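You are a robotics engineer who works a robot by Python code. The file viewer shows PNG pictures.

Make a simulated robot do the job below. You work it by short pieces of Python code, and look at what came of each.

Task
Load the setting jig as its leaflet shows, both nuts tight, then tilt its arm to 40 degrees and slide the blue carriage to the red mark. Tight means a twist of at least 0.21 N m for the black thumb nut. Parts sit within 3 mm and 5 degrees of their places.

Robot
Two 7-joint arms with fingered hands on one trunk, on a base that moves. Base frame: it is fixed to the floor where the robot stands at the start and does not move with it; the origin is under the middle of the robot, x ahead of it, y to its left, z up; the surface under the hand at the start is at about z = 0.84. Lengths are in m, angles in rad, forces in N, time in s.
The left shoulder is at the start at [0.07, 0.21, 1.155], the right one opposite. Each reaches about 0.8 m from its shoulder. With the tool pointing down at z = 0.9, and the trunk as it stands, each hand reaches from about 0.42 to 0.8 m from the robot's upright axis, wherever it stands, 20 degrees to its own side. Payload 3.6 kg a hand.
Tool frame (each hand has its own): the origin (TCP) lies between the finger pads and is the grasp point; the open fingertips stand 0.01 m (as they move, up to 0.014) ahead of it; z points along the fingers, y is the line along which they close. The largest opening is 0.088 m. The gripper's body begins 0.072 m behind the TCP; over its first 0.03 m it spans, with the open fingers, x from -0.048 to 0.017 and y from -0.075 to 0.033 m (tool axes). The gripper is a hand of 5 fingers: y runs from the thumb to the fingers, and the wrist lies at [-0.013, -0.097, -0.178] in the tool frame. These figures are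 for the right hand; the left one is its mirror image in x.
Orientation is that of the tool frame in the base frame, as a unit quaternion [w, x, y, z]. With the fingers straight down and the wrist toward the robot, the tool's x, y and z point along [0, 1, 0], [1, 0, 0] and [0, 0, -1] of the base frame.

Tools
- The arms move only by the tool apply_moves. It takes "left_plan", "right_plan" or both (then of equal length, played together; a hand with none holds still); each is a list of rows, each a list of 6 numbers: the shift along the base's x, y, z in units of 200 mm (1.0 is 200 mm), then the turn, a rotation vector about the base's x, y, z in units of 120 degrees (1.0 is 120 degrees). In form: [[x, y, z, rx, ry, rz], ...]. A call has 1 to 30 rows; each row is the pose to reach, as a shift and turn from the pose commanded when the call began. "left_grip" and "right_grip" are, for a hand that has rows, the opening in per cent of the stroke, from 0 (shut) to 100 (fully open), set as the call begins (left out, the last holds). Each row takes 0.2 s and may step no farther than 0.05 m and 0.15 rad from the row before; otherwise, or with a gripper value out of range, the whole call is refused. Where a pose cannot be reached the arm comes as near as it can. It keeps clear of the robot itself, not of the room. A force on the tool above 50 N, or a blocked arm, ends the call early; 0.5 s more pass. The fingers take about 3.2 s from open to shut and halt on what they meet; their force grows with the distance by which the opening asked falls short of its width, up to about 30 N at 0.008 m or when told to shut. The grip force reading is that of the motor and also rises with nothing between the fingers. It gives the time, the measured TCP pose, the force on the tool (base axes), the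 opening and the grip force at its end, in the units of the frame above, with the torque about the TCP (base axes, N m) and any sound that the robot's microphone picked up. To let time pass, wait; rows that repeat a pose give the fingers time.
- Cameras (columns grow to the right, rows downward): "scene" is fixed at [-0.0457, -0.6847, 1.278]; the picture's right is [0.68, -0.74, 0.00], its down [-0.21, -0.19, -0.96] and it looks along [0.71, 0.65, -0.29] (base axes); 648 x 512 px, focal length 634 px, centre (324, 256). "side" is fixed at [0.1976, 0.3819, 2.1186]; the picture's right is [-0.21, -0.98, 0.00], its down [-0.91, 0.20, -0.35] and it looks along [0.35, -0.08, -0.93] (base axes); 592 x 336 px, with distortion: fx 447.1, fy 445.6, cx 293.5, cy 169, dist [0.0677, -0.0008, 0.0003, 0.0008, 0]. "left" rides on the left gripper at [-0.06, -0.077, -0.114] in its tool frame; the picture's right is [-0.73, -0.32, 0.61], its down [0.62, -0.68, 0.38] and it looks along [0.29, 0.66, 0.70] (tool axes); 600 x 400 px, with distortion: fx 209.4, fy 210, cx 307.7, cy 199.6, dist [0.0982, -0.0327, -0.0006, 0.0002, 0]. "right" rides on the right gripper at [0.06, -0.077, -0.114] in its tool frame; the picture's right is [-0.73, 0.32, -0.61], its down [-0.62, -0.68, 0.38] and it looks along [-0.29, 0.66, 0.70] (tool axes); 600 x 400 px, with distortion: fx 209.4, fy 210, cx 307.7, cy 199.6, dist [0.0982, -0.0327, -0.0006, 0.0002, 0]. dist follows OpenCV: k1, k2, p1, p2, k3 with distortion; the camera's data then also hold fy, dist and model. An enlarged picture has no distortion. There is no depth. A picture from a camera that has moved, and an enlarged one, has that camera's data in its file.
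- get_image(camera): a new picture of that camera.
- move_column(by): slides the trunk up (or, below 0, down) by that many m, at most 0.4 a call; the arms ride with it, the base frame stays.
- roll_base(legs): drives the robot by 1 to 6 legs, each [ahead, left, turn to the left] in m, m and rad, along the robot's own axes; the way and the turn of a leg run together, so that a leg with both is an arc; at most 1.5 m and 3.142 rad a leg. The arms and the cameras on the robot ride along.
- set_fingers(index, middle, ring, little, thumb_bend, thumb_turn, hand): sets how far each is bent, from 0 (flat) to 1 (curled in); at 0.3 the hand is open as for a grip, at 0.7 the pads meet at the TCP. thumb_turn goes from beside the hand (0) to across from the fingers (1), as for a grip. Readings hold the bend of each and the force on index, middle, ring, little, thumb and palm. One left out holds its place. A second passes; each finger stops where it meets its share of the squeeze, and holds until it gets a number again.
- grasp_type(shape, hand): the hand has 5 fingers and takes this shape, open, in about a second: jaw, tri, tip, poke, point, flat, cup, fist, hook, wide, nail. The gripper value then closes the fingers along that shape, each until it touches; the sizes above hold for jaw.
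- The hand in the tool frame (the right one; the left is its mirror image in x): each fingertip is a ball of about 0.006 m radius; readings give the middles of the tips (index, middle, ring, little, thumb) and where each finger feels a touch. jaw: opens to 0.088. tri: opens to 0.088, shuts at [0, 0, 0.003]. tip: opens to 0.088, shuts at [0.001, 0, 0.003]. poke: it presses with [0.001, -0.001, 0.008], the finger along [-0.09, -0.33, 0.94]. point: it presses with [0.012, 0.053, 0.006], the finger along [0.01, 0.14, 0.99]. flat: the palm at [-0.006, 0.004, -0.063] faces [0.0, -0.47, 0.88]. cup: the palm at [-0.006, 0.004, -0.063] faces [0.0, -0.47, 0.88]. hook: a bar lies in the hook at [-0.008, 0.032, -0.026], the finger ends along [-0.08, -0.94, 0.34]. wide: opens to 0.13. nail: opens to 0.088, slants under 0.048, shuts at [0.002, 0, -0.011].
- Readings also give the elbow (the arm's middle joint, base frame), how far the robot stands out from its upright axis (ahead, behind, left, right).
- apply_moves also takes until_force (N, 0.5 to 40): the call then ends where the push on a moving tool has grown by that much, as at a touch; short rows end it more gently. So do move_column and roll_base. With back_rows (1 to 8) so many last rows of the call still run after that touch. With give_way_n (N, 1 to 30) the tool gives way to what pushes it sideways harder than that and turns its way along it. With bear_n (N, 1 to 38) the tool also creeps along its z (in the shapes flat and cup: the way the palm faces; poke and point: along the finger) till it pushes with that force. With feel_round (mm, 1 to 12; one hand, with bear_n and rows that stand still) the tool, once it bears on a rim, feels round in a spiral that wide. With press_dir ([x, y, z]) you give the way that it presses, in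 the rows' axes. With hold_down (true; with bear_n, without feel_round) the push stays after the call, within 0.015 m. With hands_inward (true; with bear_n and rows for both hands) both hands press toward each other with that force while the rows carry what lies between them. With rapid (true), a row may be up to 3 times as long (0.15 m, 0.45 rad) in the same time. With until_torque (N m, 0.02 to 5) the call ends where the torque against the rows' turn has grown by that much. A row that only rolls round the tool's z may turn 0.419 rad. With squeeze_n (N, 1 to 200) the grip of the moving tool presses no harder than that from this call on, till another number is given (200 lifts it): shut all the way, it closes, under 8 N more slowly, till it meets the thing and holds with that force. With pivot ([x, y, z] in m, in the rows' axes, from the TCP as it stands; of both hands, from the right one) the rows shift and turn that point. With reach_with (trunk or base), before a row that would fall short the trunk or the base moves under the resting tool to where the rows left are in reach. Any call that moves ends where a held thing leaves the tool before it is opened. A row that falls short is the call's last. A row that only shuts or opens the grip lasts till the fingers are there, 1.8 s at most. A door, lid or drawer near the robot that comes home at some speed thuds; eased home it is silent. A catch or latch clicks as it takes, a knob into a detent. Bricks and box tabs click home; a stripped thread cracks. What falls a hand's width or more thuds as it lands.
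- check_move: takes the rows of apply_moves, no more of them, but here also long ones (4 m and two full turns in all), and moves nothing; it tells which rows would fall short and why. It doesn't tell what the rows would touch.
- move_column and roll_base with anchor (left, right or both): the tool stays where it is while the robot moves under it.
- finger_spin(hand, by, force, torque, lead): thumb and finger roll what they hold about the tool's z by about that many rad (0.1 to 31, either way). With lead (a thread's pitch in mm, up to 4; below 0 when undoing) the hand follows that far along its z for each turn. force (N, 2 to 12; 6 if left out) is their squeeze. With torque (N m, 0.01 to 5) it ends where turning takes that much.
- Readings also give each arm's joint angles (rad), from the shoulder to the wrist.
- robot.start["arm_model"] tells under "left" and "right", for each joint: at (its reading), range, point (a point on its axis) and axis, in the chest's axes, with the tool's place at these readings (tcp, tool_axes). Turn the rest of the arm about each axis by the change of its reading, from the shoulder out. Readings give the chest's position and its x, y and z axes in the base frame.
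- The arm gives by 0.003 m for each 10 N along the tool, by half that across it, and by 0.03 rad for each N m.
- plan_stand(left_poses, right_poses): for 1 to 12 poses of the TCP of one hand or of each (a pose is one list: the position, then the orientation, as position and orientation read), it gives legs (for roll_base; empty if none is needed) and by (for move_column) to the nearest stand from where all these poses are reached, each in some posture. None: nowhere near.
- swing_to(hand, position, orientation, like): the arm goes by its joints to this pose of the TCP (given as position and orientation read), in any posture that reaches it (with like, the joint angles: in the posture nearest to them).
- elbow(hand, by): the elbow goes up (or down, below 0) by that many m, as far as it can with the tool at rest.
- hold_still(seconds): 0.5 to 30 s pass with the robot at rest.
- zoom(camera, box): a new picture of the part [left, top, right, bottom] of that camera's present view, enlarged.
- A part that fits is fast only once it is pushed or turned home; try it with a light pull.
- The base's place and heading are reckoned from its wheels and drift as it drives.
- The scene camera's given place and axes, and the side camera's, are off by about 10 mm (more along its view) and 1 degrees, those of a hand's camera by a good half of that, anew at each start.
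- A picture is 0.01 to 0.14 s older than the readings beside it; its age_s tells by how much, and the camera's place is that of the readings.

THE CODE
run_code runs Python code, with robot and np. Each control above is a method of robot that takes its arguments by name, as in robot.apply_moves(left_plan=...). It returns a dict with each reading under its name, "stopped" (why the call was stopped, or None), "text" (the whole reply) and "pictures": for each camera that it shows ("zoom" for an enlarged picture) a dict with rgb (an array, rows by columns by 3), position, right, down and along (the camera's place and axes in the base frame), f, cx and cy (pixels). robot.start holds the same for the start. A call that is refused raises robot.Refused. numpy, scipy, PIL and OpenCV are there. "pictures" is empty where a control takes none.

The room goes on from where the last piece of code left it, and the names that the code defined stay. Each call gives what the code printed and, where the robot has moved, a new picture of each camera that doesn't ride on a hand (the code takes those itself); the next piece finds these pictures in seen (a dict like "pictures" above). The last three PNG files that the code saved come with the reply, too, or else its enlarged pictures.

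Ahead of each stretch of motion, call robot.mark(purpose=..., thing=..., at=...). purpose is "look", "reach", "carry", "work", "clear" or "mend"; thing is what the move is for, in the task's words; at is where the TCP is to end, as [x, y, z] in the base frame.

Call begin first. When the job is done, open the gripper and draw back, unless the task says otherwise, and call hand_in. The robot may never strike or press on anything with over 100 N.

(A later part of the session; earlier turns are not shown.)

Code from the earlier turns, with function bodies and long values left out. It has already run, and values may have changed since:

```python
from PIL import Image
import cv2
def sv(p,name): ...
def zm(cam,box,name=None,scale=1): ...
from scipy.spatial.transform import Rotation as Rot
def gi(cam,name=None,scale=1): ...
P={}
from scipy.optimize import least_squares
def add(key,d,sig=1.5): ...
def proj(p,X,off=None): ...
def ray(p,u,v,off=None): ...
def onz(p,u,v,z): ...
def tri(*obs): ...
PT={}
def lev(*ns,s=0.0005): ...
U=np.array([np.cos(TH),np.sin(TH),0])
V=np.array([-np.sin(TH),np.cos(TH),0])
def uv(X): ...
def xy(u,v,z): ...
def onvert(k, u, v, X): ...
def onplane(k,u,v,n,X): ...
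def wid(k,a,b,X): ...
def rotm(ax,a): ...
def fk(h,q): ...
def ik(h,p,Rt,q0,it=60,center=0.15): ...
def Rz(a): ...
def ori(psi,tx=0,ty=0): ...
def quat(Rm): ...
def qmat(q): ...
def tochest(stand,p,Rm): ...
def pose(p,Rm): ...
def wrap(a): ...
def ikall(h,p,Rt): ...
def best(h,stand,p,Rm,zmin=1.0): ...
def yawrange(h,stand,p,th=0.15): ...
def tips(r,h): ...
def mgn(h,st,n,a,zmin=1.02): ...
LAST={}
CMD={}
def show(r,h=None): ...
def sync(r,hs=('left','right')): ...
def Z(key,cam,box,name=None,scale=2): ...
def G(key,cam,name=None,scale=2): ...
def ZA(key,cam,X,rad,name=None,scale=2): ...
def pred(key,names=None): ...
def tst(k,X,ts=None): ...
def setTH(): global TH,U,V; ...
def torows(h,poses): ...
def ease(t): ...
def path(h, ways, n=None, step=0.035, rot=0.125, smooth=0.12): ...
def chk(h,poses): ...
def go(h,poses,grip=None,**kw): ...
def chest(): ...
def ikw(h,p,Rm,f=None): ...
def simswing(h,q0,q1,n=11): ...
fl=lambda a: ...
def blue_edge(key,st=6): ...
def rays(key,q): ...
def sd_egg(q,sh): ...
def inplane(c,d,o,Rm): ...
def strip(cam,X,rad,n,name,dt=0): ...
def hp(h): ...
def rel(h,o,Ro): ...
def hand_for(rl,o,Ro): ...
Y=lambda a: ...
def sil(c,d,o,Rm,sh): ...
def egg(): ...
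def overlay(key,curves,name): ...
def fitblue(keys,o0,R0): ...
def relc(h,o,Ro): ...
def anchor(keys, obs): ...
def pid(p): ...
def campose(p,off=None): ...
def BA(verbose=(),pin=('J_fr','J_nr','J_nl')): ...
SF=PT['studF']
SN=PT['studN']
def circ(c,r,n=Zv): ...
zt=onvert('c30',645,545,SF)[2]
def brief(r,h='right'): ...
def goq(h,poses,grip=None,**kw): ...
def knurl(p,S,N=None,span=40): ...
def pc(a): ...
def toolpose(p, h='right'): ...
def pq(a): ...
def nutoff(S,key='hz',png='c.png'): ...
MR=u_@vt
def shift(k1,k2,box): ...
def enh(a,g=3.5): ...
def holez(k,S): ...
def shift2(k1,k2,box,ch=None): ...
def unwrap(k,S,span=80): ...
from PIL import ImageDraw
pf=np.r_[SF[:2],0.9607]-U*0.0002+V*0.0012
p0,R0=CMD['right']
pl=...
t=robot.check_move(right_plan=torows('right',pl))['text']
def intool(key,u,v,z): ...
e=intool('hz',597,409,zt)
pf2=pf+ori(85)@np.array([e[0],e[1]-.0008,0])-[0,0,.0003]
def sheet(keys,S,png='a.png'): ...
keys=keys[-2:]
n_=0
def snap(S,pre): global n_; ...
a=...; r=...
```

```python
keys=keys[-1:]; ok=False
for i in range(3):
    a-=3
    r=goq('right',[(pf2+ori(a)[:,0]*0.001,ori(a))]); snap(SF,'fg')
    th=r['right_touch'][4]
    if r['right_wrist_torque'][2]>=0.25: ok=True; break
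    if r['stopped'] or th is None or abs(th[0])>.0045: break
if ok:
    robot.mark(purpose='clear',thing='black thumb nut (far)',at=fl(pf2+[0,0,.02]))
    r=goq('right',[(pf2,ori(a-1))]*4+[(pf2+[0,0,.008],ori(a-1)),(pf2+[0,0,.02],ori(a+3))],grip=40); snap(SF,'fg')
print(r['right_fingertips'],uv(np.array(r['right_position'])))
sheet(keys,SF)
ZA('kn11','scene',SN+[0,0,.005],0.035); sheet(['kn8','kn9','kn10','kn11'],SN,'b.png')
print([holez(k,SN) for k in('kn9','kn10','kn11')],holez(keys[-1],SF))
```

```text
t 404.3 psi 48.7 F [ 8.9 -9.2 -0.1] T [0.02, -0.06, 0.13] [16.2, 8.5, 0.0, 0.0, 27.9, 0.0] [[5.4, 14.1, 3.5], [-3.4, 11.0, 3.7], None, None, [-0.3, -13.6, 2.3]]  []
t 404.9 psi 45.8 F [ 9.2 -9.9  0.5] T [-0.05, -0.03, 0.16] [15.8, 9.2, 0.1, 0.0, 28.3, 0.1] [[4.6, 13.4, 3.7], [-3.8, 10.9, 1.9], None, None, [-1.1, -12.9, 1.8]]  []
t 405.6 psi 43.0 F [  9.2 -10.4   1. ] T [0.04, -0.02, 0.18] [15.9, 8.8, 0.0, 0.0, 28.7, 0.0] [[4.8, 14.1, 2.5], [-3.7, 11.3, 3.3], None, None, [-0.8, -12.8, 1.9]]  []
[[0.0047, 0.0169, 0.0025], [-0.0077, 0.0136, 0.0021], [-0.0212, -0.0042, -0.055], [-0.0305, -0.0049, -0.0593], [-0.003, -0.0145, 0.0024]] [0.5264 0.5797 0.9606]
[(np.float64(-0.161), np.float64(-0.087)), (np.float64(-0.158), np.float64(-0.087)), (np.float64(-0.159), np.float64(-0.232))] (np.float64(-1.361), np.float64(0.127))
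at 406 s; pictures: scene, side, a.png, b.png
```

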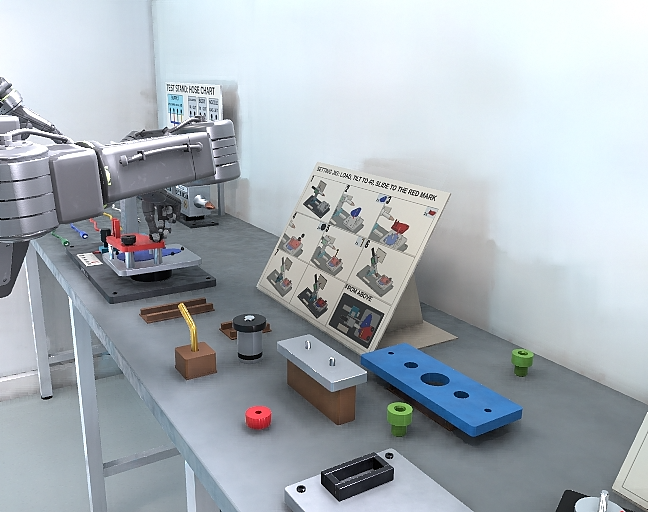

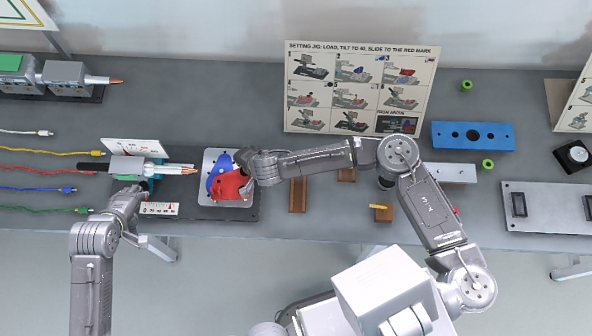

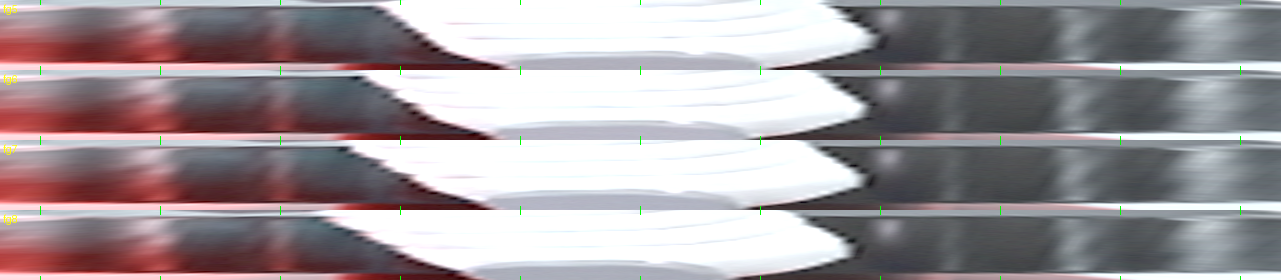

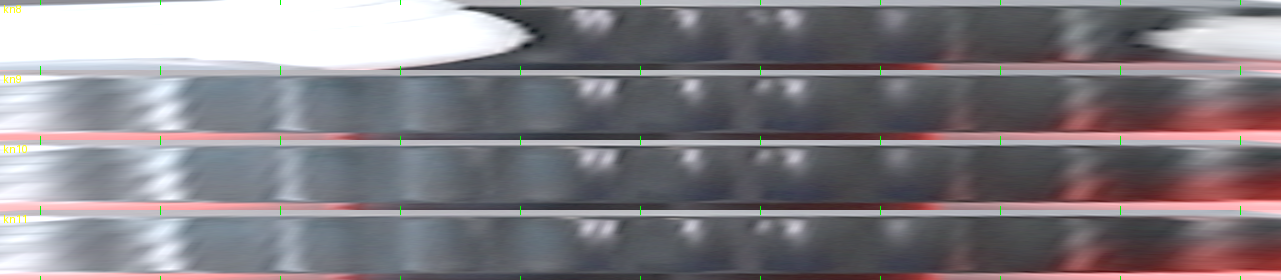

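```python
robot.mark(purpose='clear',thing='black thumb nut (far)',at=fl(pf2+[0,0,.035]))
pr=pf2-ori(a)[:,0]*0.002
r=go('right',[(pr,ori(a))]*4+[(pr+[0,0,.007],ori(a)),(pr+[0,0,.02],ori(a+1)),(pr+[0,0,.035]-V*.005,ori(a+3))],grip=40); snap(SF,'fg')
sheet(['c35','kf1','ff8']+keys[-2:],SF); KF=keys[-1]
ZA('kn12','scene',SN+[0,0,.005],0.035); print(holez('kn12',SN),holez(KF,SF))
ZA('sj','side',xy(.49,.86,1.0),0.11,'b.png'); G('lj','left','c.png');
print({k:uv(v).round(4).tolist() for k,v in PT.items()})
```

```text
t 407.5 stopped: None
right uvz [0.5245 0.5769 0.9967] psi 46.0 z [-0.0019  0.0005 -1.    ] F [-0.3  0.2  0.5] T [-0.02 -0.01 -0.02] gap 0.0364 gf 0.1 [0.1, 0.0, 0.0, 0.0, 0.0, 0.0]
  q [1.691, 0.044, -1.669, 1.452, 1.133, -1.145, 1.098]
  | right joints allow a turn about the tool's z of: [0.873, -1.571]
  err mm [ 0.3 -1.   1.3]
(np.float64(-0.158), np.float64(-0.087)) (np.float64(-0.032), np.float64(-0.076))
{'J_fr': [0.6234, 0.5596, 0.8593], 'J_nl': [0.4236, 0.9699, 0.8593], 'J_nr': [0.4237, 0.5601, 0.8593], 'b1': [0.698, 0.015, 0.8788], 'b2': [0.6978, -0.0331, 0.8788], 'b4': [0.6981, -0.137, 0.8788], 'b5': [0.698, -0.1851, 0.8788], 'cknob': [0.4858, 0.8697, 0.9182], 'cyl': [0.5383, 0.1773, 0.9141], 'g1': [0.8779, -0.0858, 0.8773], 'g2': [0.6064, -0.1207, 0.8774], 'hF': [0.6172, 0.2598, 0.8666], 'hN': [0.5592, 0.2599, 0.8665], 'hT': [0.5883, 0.3318, 0.8666], 'knob': [0.4935, 0.435, 0.8786], 'leafR': [0.6976, 0.068, 0.8468], 'nut1': [0.801, -0.0059, 0.8578], 'nut2': [0.8072, -0.1981, 0.8579], 'p_lf': [0.5691, 0.6834, 0.9085], 'p_lm': [0.5342, 0.6953, 0.9082], 'p_ln': [0.4661, 0.6881, 0.9085], 'p_rf': [0.569, 0.626, 0.9086], 'p_top': [0.602, 0.6547, 0.9085], 'post': [0.4472, 0.6631, 0.9364], 'rnut': [0.4589, -0.0109, 0.8609], 's1': [0.5483, -0.1746, 0.8592], 's2':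 [0.4282, -0.1746, 0.8593], 'sc_fl': [0.454, 0.8905, 0.8578], 'sc_fr': [0.4537, 0.7806, 0.8566], 'sc_nl': [0.4178, 0.8904, 0.8574], 'sc_nr': [0.4177, 0.7798, 0.8571], 'studF': [0.5225, 0.5827, 0.9627], 'studN': [0.4646, 0.5828, 0.9627], 'tipcu': [0.4938, 0.6975, 1.0245], 'ri0': [0.5582, -0.0274, 1.223], 'rl0': [0.5679, -0.0682, 1.2413], 'rm0': [0.5627, -0.0415, 1.2214], 'rr0': [0.567, -0.055, 1.2252], 'rt0': [0.464, -0.0589, 1.2238], 'li0': [0.4379, 0.377, 1.2221], 'lm0': [0.435, 0.3915, 1.221], 'lr0': [0.432, 0.4054, 1.2243], 'lt0': [0.3387, 0.3563, 1.2225], 'leafL': [0.7038, 0.4876, 0.8451], 'p_rm': [0.5342, 0.6147, 0.9078], 'p_rn': [0.467, 0.6221, 0.905], 'li2': [0.4818, 0.3877, 1.0876], 'lm2': [0.4969, 0.3874, 1.086], 'lr2': [0.5103, 0.3876, 1.0897], 'lt2': [0.4791, 0.4867, 1.0886], 'knob2': [0.5077, 0.4353, 0.8788], 'li3': [0.4746, 0.4174, 0.8684], 'li5': [0.4662, 0.3929, 0.9037], 'lm3': [0.4867, 0.4101, 0.8688], 'knob3': [0.5036, 0.438, 0.8789], 'hJ': [0.4953, 0.6543, 0.9486], 'ri22': [0.799, -0.0163, 0.998], 'rm22': [0.8046, -0.0294, 0.9971], 'rt22': [0.7082, -0.0569, 0.9988], 'ri23': [0.8218, 0.0098, 0.8526], 'rm23': [0.8276, -0.0036, 0.853]}
at 408 s; pictures: scene, side, a.png, b.png, c.png
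```

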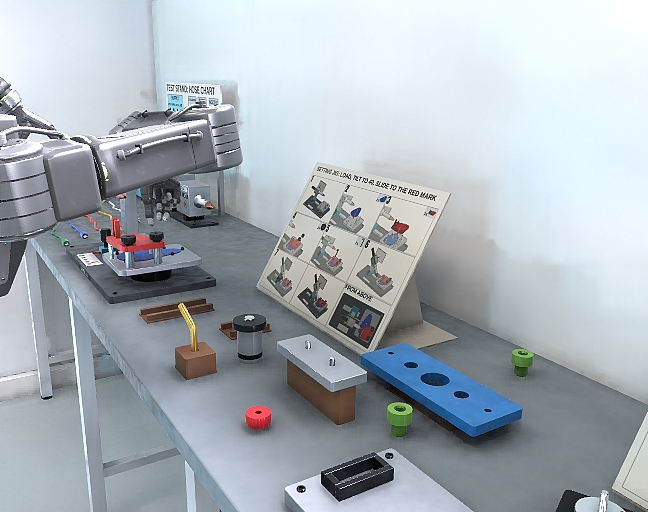

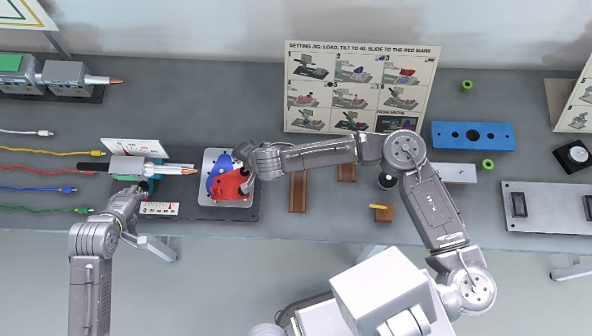

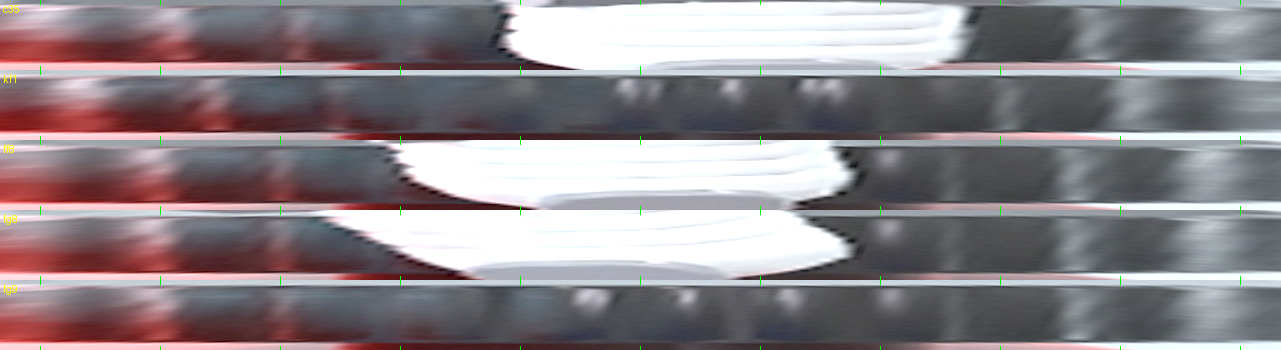

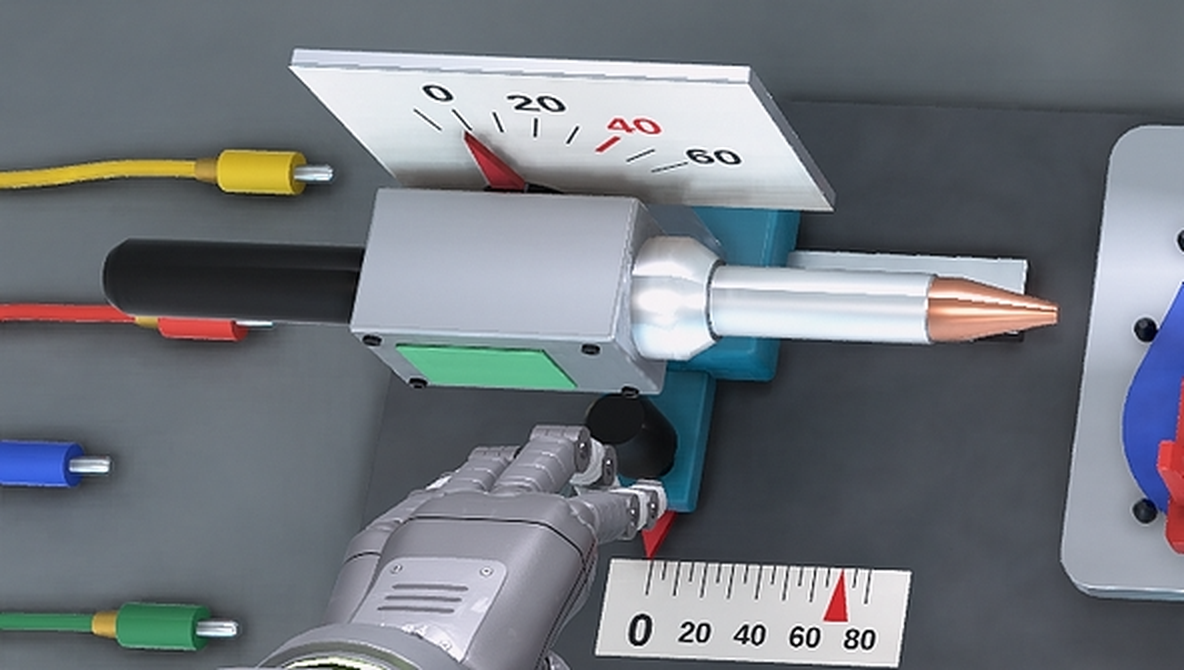

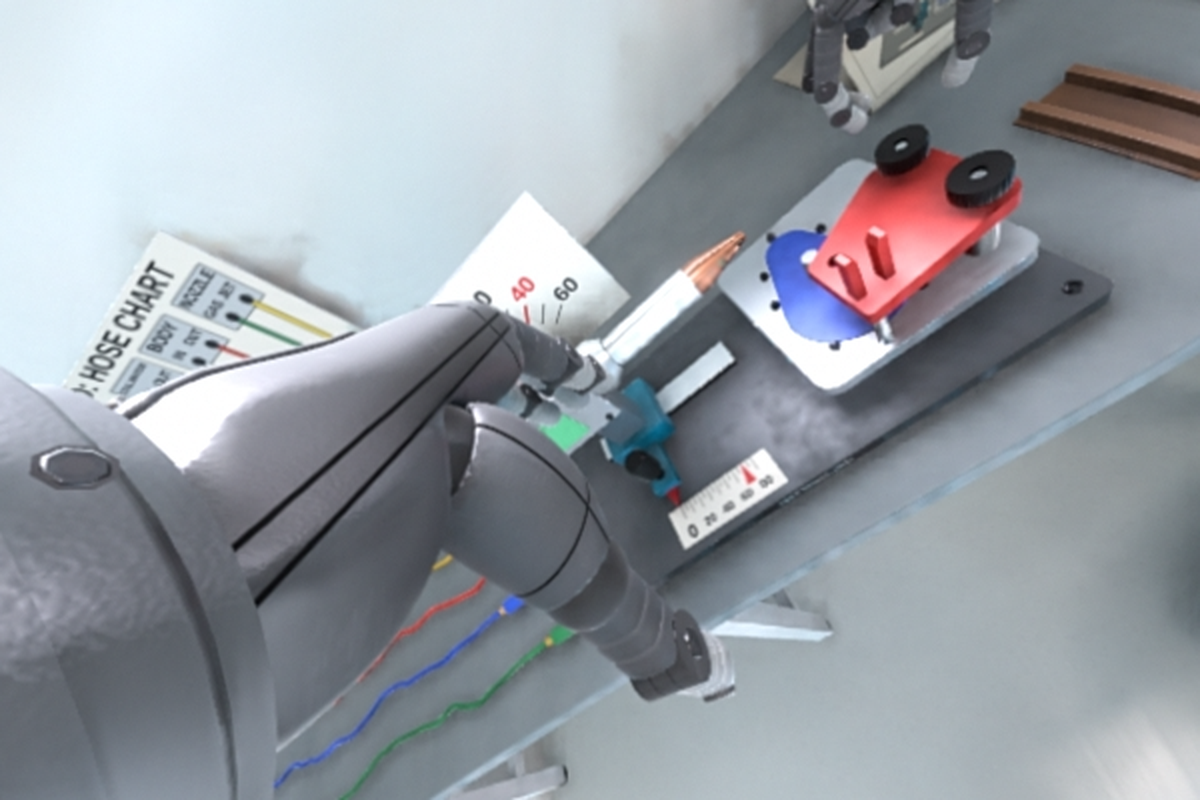

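```python
Xt=xy(.447,.205,.905)
ZA('t_s','side',Xt,.045,'a.png'); ZA('t_c','scene',Xt,.05,'b.png'); ZA('t_l','left',Xt,.05,'c.png')
for k in('t_s','t_c','t_l'): print(proj(k,np.array([xy(.447,.185,.8745),xy(.447,.185,.913),xy(.447,.238,.932)])).round())
```

```text
[[693. 401.]
 [746. 325.]
 [382. 271.]]
[[730. 873.]
 [713. 509.]
 [512. 159.]]
[[1798. -294.]
 [1928. -440.]
 [1795. -371.]]
at 408 s; pictures: a.png, b.png, c.png
```

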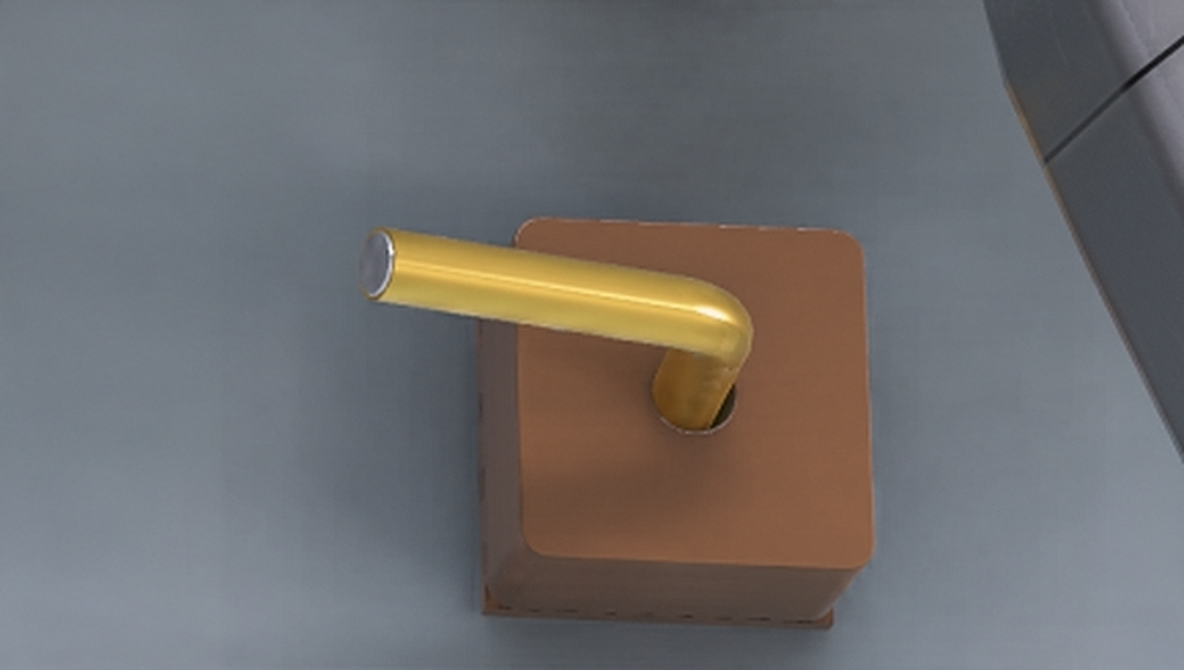

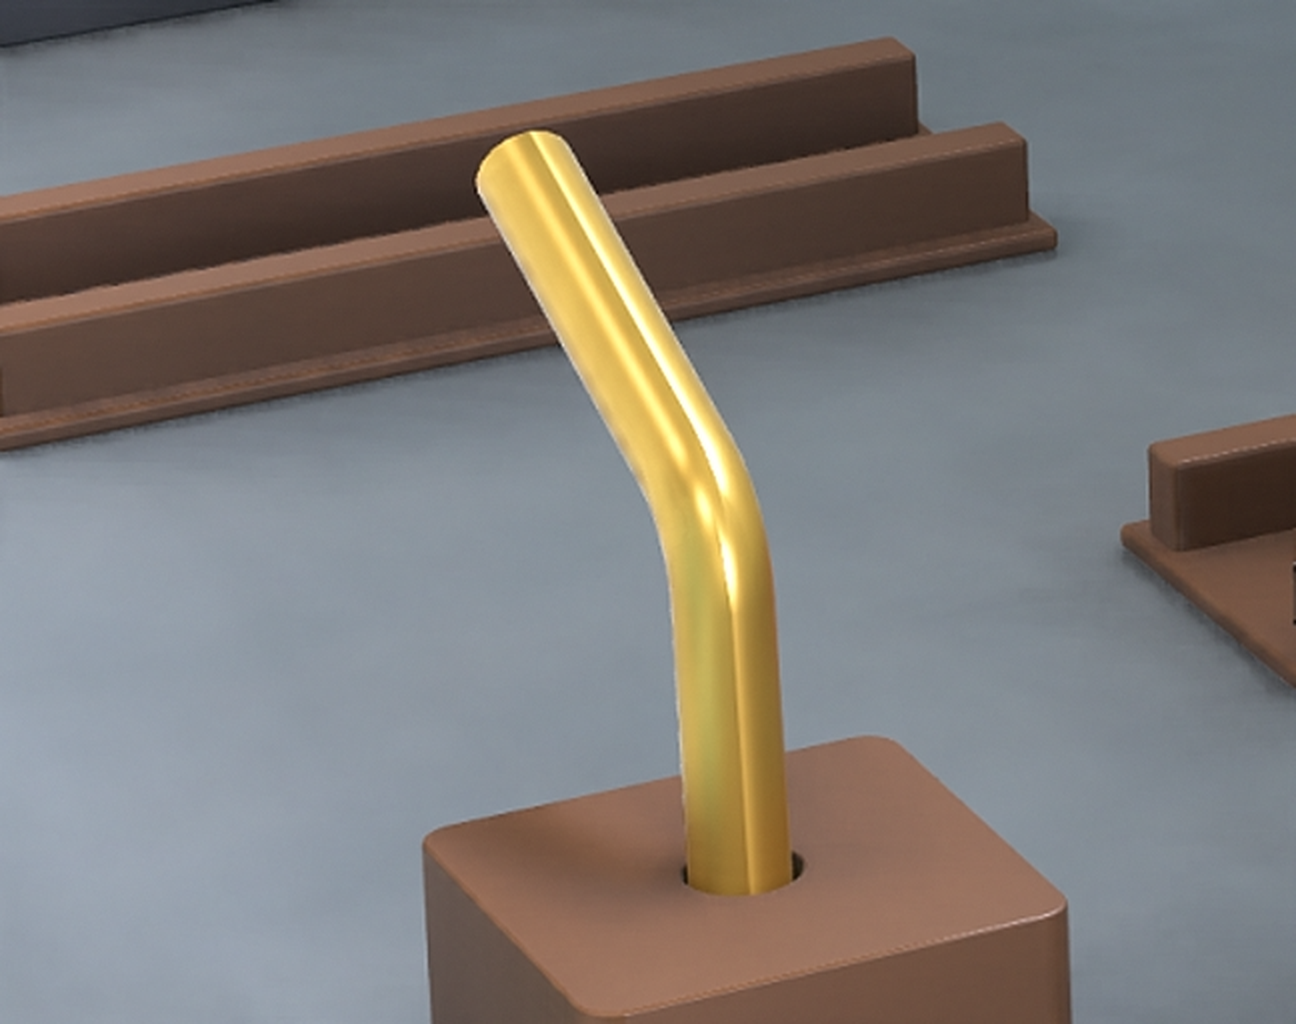

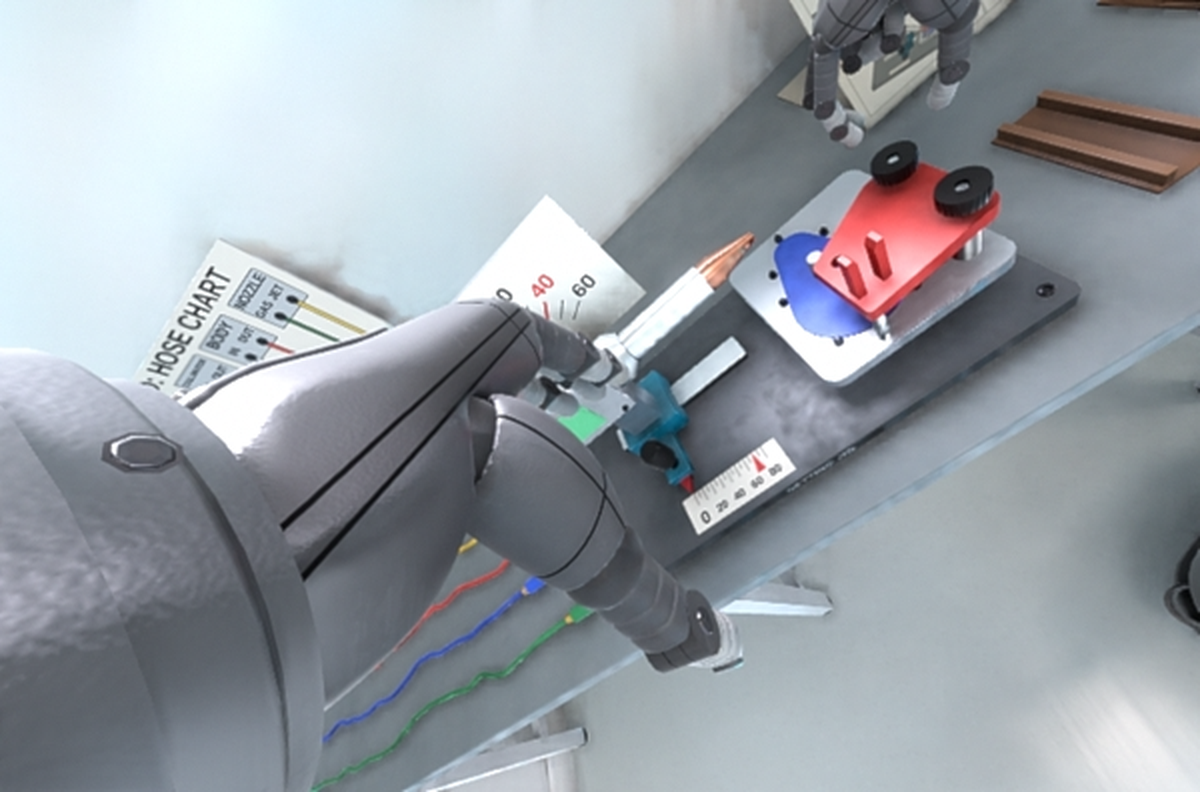

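```python
Xh=xy(.478,.654,.965)
ZA('h_s','side',Xh,.04,'a.png'); ZA('h_c','scene',Xh,.04,'b.png'); ZA('h_l','left',Xh,.04,'c.png'); ZA('h_r','right',Xh,.04)
for k in('h_s','h_c','h_l'): pred(k,['hJ','p_ln','p_lm','studN','studF'])
```

```text
h_s {'hJ': (631, 249), 'p_ln': (386, 569), 'p_lm': (389, 53)}
h_c {'hJ': (887, 690), 'p_lm': (1242, 998), 'studN': (742, 761)}
h_l {'hJ': (537, 421), 'p_lm': (182, 670)}
at 408 s; pictures: a.png, b.png, c.png
```

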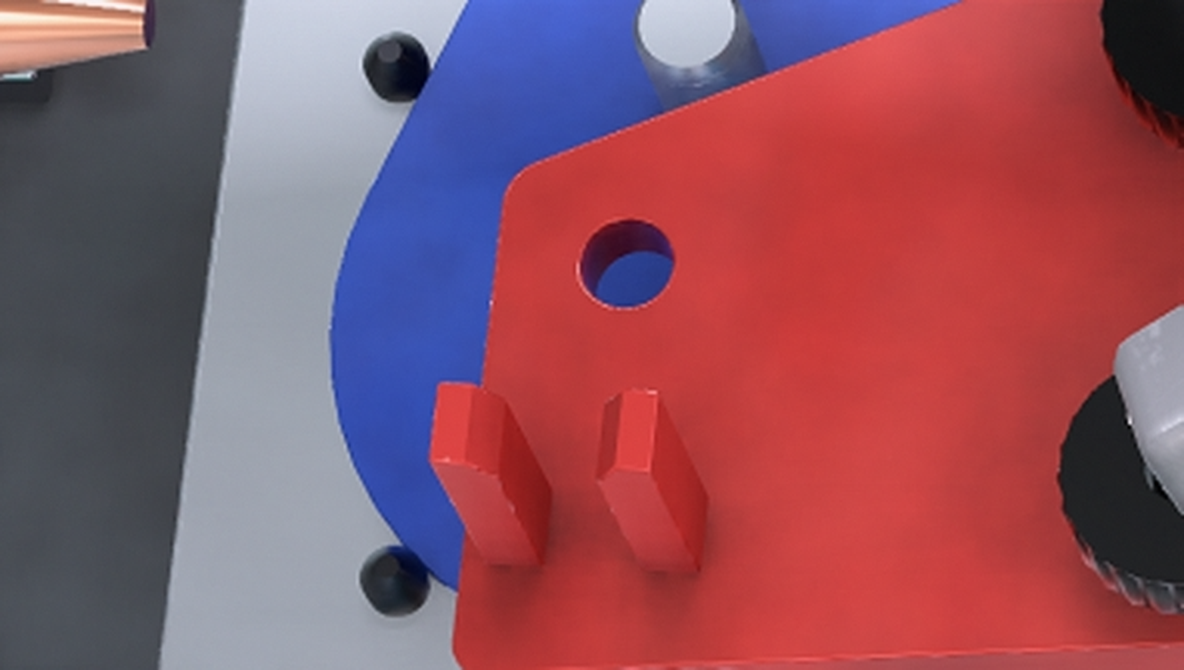

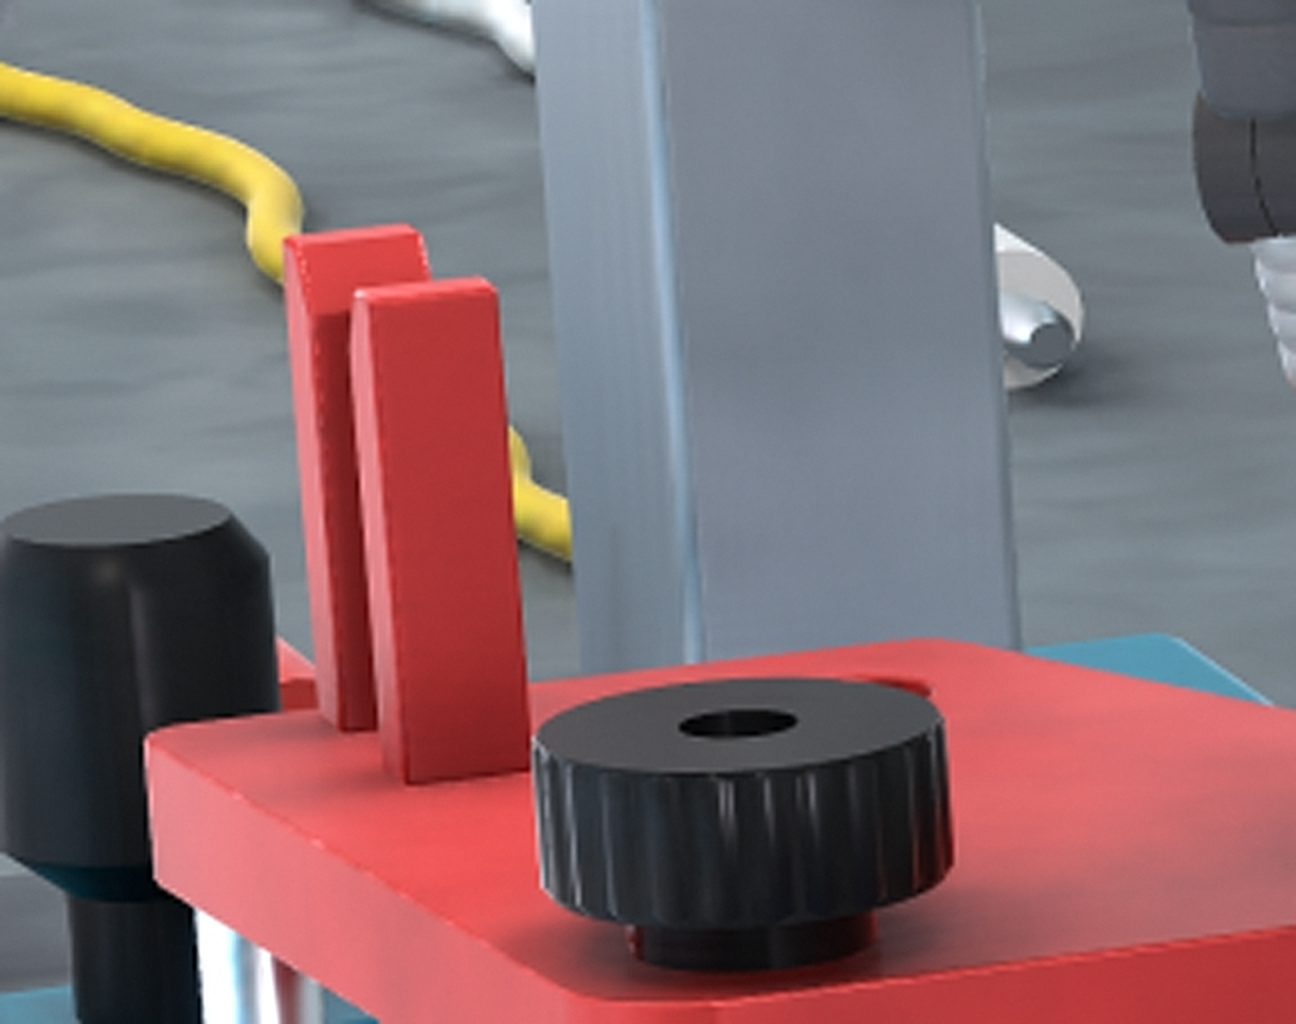

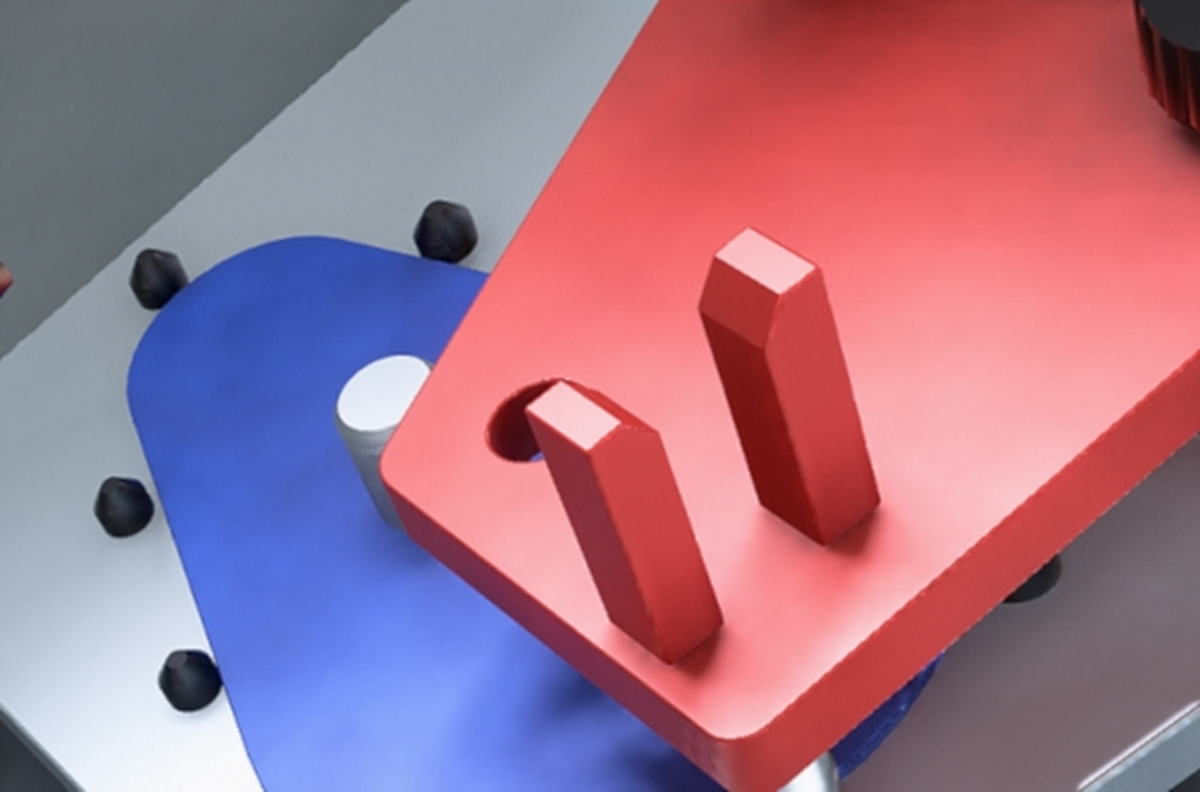

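```python
HJ=onz('h_s',626,264,0.9486); print('hole',uv(HJ))
FK={'fkRo':(('h_s',651,471),('h_c',368,297),('h_l',819,268)),'fkRf':(('h_s',659,391),('h_c',496,287),('h_l',751,227)),'fkLo':(('h_s',431,459),('h_c',284,238),('h_l',586,451))}
for n,o in FK.items():
    print(n,uv(tri(*o[:2])),uv(tri(*o)))
    for k,u,v in o: add(k,{n:(u,v)},2)
print('inner base',uv(onz('h_s',542,566,.9486)),uv(onz('h_s',650,569,.9486)))
print('block hole',uv(tri(('t_s',694,393),('t_c',743,871))),'corners',uv(tri(('t_s',520,553),('t_c',413,835))),uv(tri(('t_s',875,570),('t_c',585,1020))),uv(tri(('t_s',862,231),('t_c',1073,905))))
def tubeline(o,Ro,sh,n=40):
    # o: point where leg and arm axes meet; Ro: x = arm's level direction, z = up the leg
    al,rb,La,Ll=sh; turn=np.pi/2-al; t=rb*np.tan(turn/2); ph=np.linspace(0,turn,14)
    pts=[[0,0,-Ll]]+[[rb*(1-np.cos(p)),0,-t+rb*np.sin(p)] for p in ph]+[[La*np.cos(al),0,La*np.sin(al)]]
    return o+np.array(pts)@Ro.T
def raydist(c,D,L):
    # least distance of rays to polyline
    best_=np.full(len(D),9.); par=np.zeros(len(D))
    for i,(a,b) in enumerate(zip(L,L[1:])):
        A=(a-c)-D*((a-c)@D.T)[:,None]; E=(b-a)-D*((b-a)@D.T)[:,None]
        s=np.clip(-(A*E).sum(1)/(E*E).sum(1),0,1); d=np.linalg.norm(A+E*s[:,None],axis=1); m=d<best_; best_[m]=d[m]; par[m]=i+s[m]
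    return best_,par
def tubeedge(k,png=None):
    im=P[k]['rgb'].astype(float); r_,g_,b_=im[...,0],im[...,1],im[...,2]
    m=((g_-b_>0.24*g_+4)&(g_>0.68*r_)&(r_>g_*.98)).astype(np.uint8)
    m=cv2.morphologyEx(m,cv2.MORPH_OPEN,np.ones((2,2))); m=cv2.morphologyEx(m,cv2.MORPH_CLOSE,cv2.getStructuringElement(cv2.MORPH_ELLIPSE,(13,13)))
    cs,_=cv2.findContours(m,cv2.RETR_EXTERNAL,cv2.CHAIN_APPROX_NONE); cs=[c for c in cs if cv2.contourArea(c)>150]
    q=(np.vstack([c[:,0] for c in cs])[::2]+.5)*P[k]['scale']
    return q
def fittube(keys,o,Ro,sh,free=(),rad=0.0049):
    E={k:tubeedge(k) for k in keys}; C={k:campose(P[k])[0] for k in keys}; Dn={k:np.array([ray(k,*q)[1] for q in E[k]]) for k in keys}
    sh=np.array(sh,float)
    def un(x):
        s=sh.copy(); s[list(free)]+=x[7:]; return o+x[:3],Rot.from_rotvec(x[3:6]).as_matrix()@Ro,s
    x=np.zeros(7+len(free))
    for thr in(.006,.0015,.0007):
        L=tubeline(*un(x)); sel={}
        for k in keys:
            d,pa=raydist(C[k],Dn[k],L); sel[k]=(abs(d-rad)<thr)&(pa>.02)&(pa<len(L)-1.02)
        def f(x):
            L=tubeline(*un(x)); return np.concatenate([(raydist(C[k],Dn[k][sel[k]],L)[0]-rad-x[6])/.0002 for k in keys]+[x[6:7]/.0001])
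        s=least_squares(f,x,loss='cauchy',f_scale=thr/.0006,x_scale=[.001]*3+[.02]*3+[.001]+[.01 if i==0 else .001 for i in free]); x=s.x
    o2,R2,s2=un(x); print('tube',uv(o2).round(4),'leg',uv(R2[:,2]).round(3),'arm',uv(R2[:,0]).round(3),'r',round(rad+x[6],5),s2.round(4),[int(sel[k].sum()) for k in keys],'med',np.median(abs(s.fun)).round(2))
    return o2,R2,s2
def tubecurves(o,Ro,sh,r=.005):
    L=tubeline(o,Ro,sh); out=[np.vstack([L,L[::-1]])]
    for i,j in((0,1),(1,0),(7,8),(14,15),(15,14)):
        d=L[j]-L[i]; d/=np.linalg.norm(d); e=Ro[:,1]; g=np.cross(d,e); out.append(np.array([L[i]+r*(np.cos(t)*e+np.sin(t)*g) for t in np.linspace(0,2*np.pi,40)]))
    return out
oT,RT,SH=fittube(['t_s','t_c'],xy(.448,.187,.913),np.c_[V,-U,[0,0,1]],[np.radians(22),.012,.056,.038],free=(0,1))
overlay('t_s',tubecurves(oT,RT,SH),'a.png'); overlay('t_c',tubecurves(oT,RT,SH),'b.png')
```

```text
hole [0.4934 0.6547 0.9486]
fkRo [0.4544 0.6416 0.9877] [0.4547 0.6417 0.988 ]
fkRf [0.4643 0.6418 0.9874] [0.4644 0.6417 0.9878]
fkLo [0.4548 0.6674 0.9873] [0.4551 0.6673 0.9878]
inner base [0.4547 0.6608 0.9486] [0.4549 0.6479 0.9486]
block hole [0.4482 0.1849 0.8745] corners [0.4237 0.2101 0.8742] [0.4231 0.1602 0.8747] [0.4728 0.1603 0.875 ]
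tube [0.4484 0.1869 0.9109] leg [0.01  0.073 0.997] arm [-0.016  0.997 -0.073] r 0.00466 [0.4583 0.0139 0.056  0.038 ] [185, 361] med 0.48
at 408 s; pictures: a.png, b.png
```

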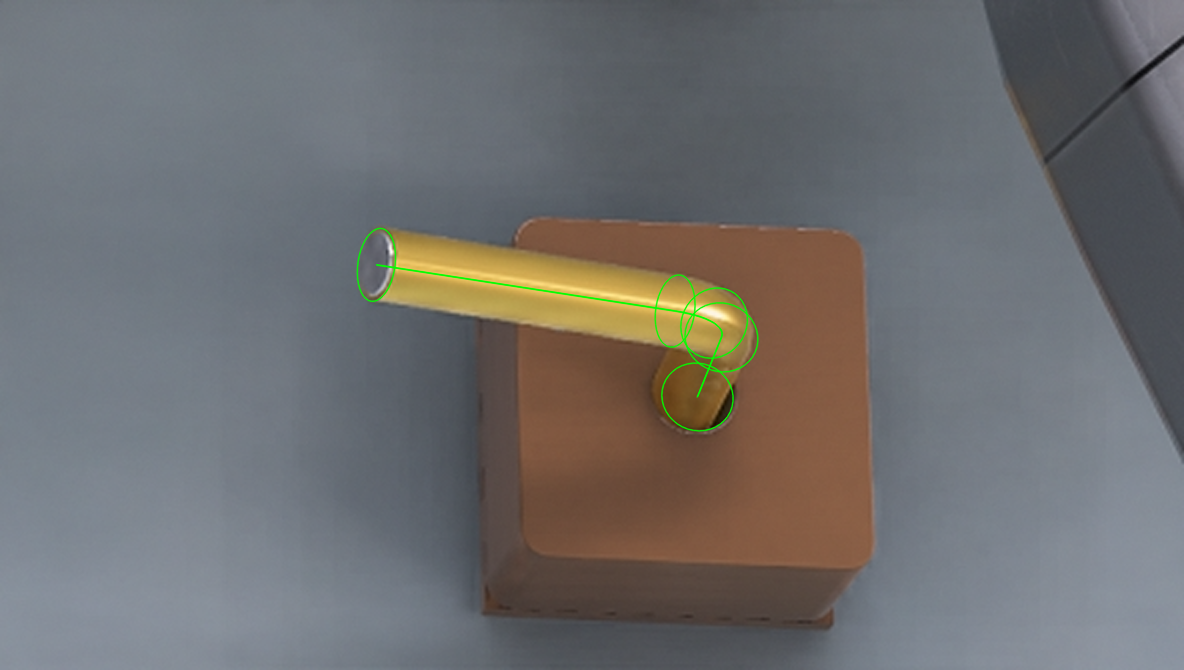

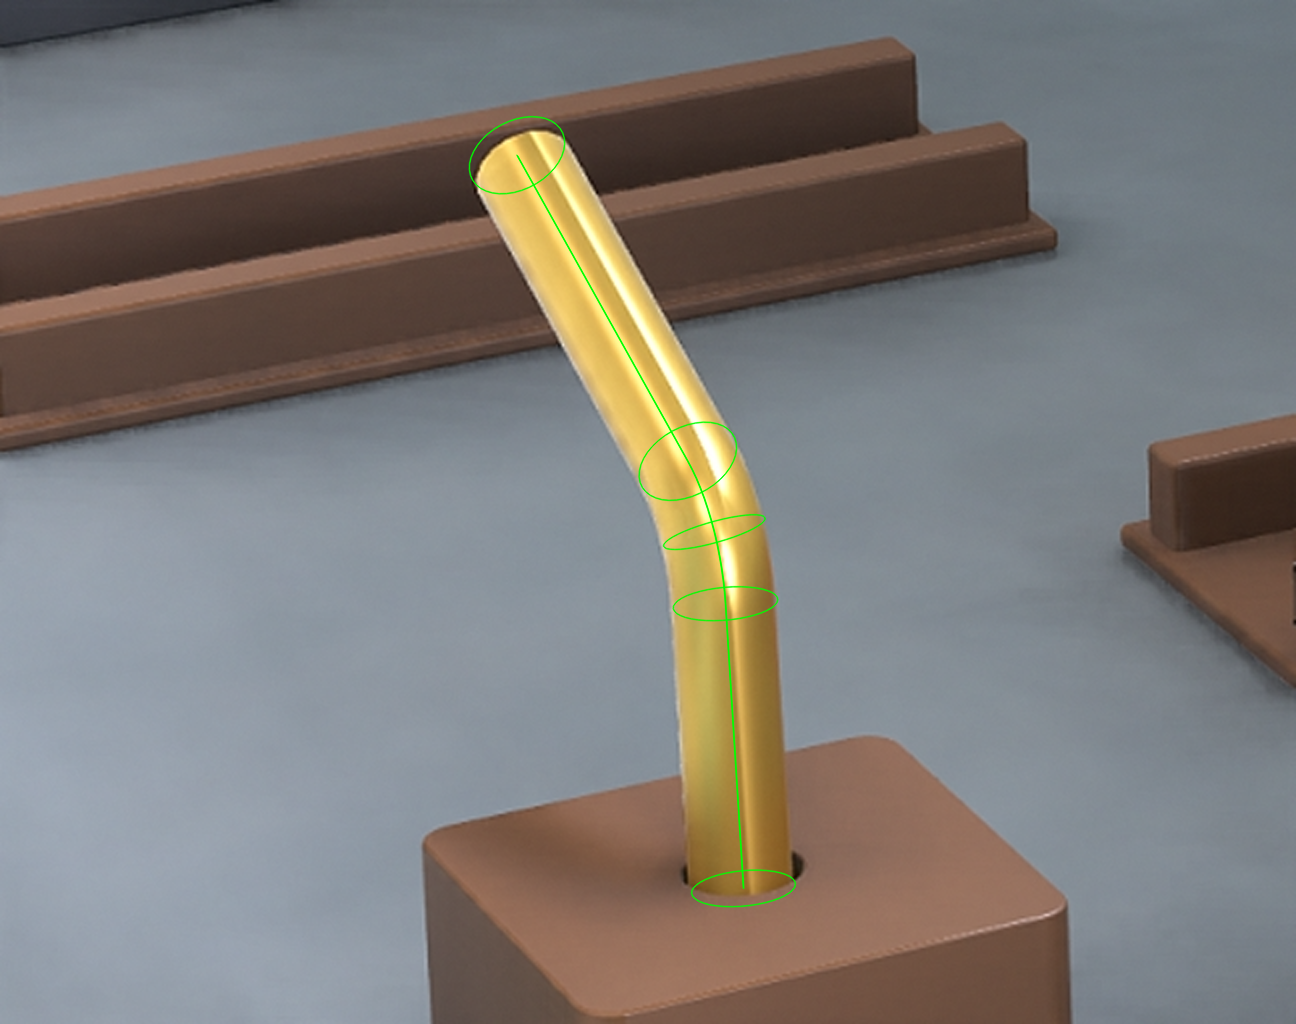

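```python
d1=tri(('sj',751,82),('lj',525,192)); d2=tri(('sj',833,210),('lj',629,297)); print('dial',uv(d1),uv(d2))
DPt=(d1+d2)/2
for n,q in dict(TL=(290,67),t0a=(455,110),t0b=(467,130),t20a=(536,118),t40a=(621,137),t40b=(597,152),t60a=(687,163),t60b=(652,172),tm10=(415,109)).items(): print(n,uv(onplane('sj',*q,U,DPt)))
AX=PT['tipcu']
for n,q in dict(hend=(104,274),hbox=(357,285),tip=(1055,313),cone=(930,308)).items(): print(n,uv(onplane('sj',*q,U,AX)),uv(onz('sj',*q,AX[2])))
print('handle dia',np.linalg.norm(onz('sj',250,243,AX[2])-onz('sj',247,319,AX[2])))
ZA('j_l','left',xy(.48,.84,.95),.1,'a.png'); ZA('j_c','scene',xy(.49,.86,.95),.12,'b.png'); G('j_r','right','c.png')
pred('j_l',['cknob','sc_fl','sc_fr','sc_nl','sc_nr']); pred('j_c',['cknob','sc_fl','sc_fr','sc_nl','sc_nr'])
print('knob top',uv(tri(('sj',615,418),('h_c',118,520))))
```

```text
dial [0.5265 0.7746 1.1273] [0.526  0.7754 1.0275]
TL [0.5262 0.9143 1.1254]
t0a [0.5262 0.8742 1.0973]
t0b [0.5262 0.876  1.0818]
t20a [0.5262 0.8502 1.0935]
t40a [0.5262 0.8276 1.081 ]
t40b [0.5262 0.8394 1.068 ]
t60a [0.5262 0.8125 1.0618]
t60b [0.5262 0.8264 1.0531]
tm10 [0.5262 0.8868 1.0969]
hend [0.4938 1.0087 1.0268] [0.4946 1.0099 1.0245]
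hbox [0.4938 0.9262 1.0258] [0.4942 0.9267 1.0245]
tip [0.4938 0.6983 1.0253] [0.494  0.6985 1.0245]
cone [0.4938 0.739  1.0254] [0.4941 0.7392 1.0245]
handle dia 0.026771728885124954
j_l {'cknob': (578, 483), 'sc_fl': (678, 665), 'sc_fr': (985, 451), 'sc_nl': (732, 776), 'sc_nr': (1064, 553)}
j_c {'cknob': (628, 637), 'sc_fl': (490, 880), 'sc_fr': (604, 1000), 'sc_nl': (332, 902), 'sc_nr': (439, 1022)}
knob top [0.4881 0.8756 0.9164]
at 408 s; pictures: a.png, b.png, c.png
```

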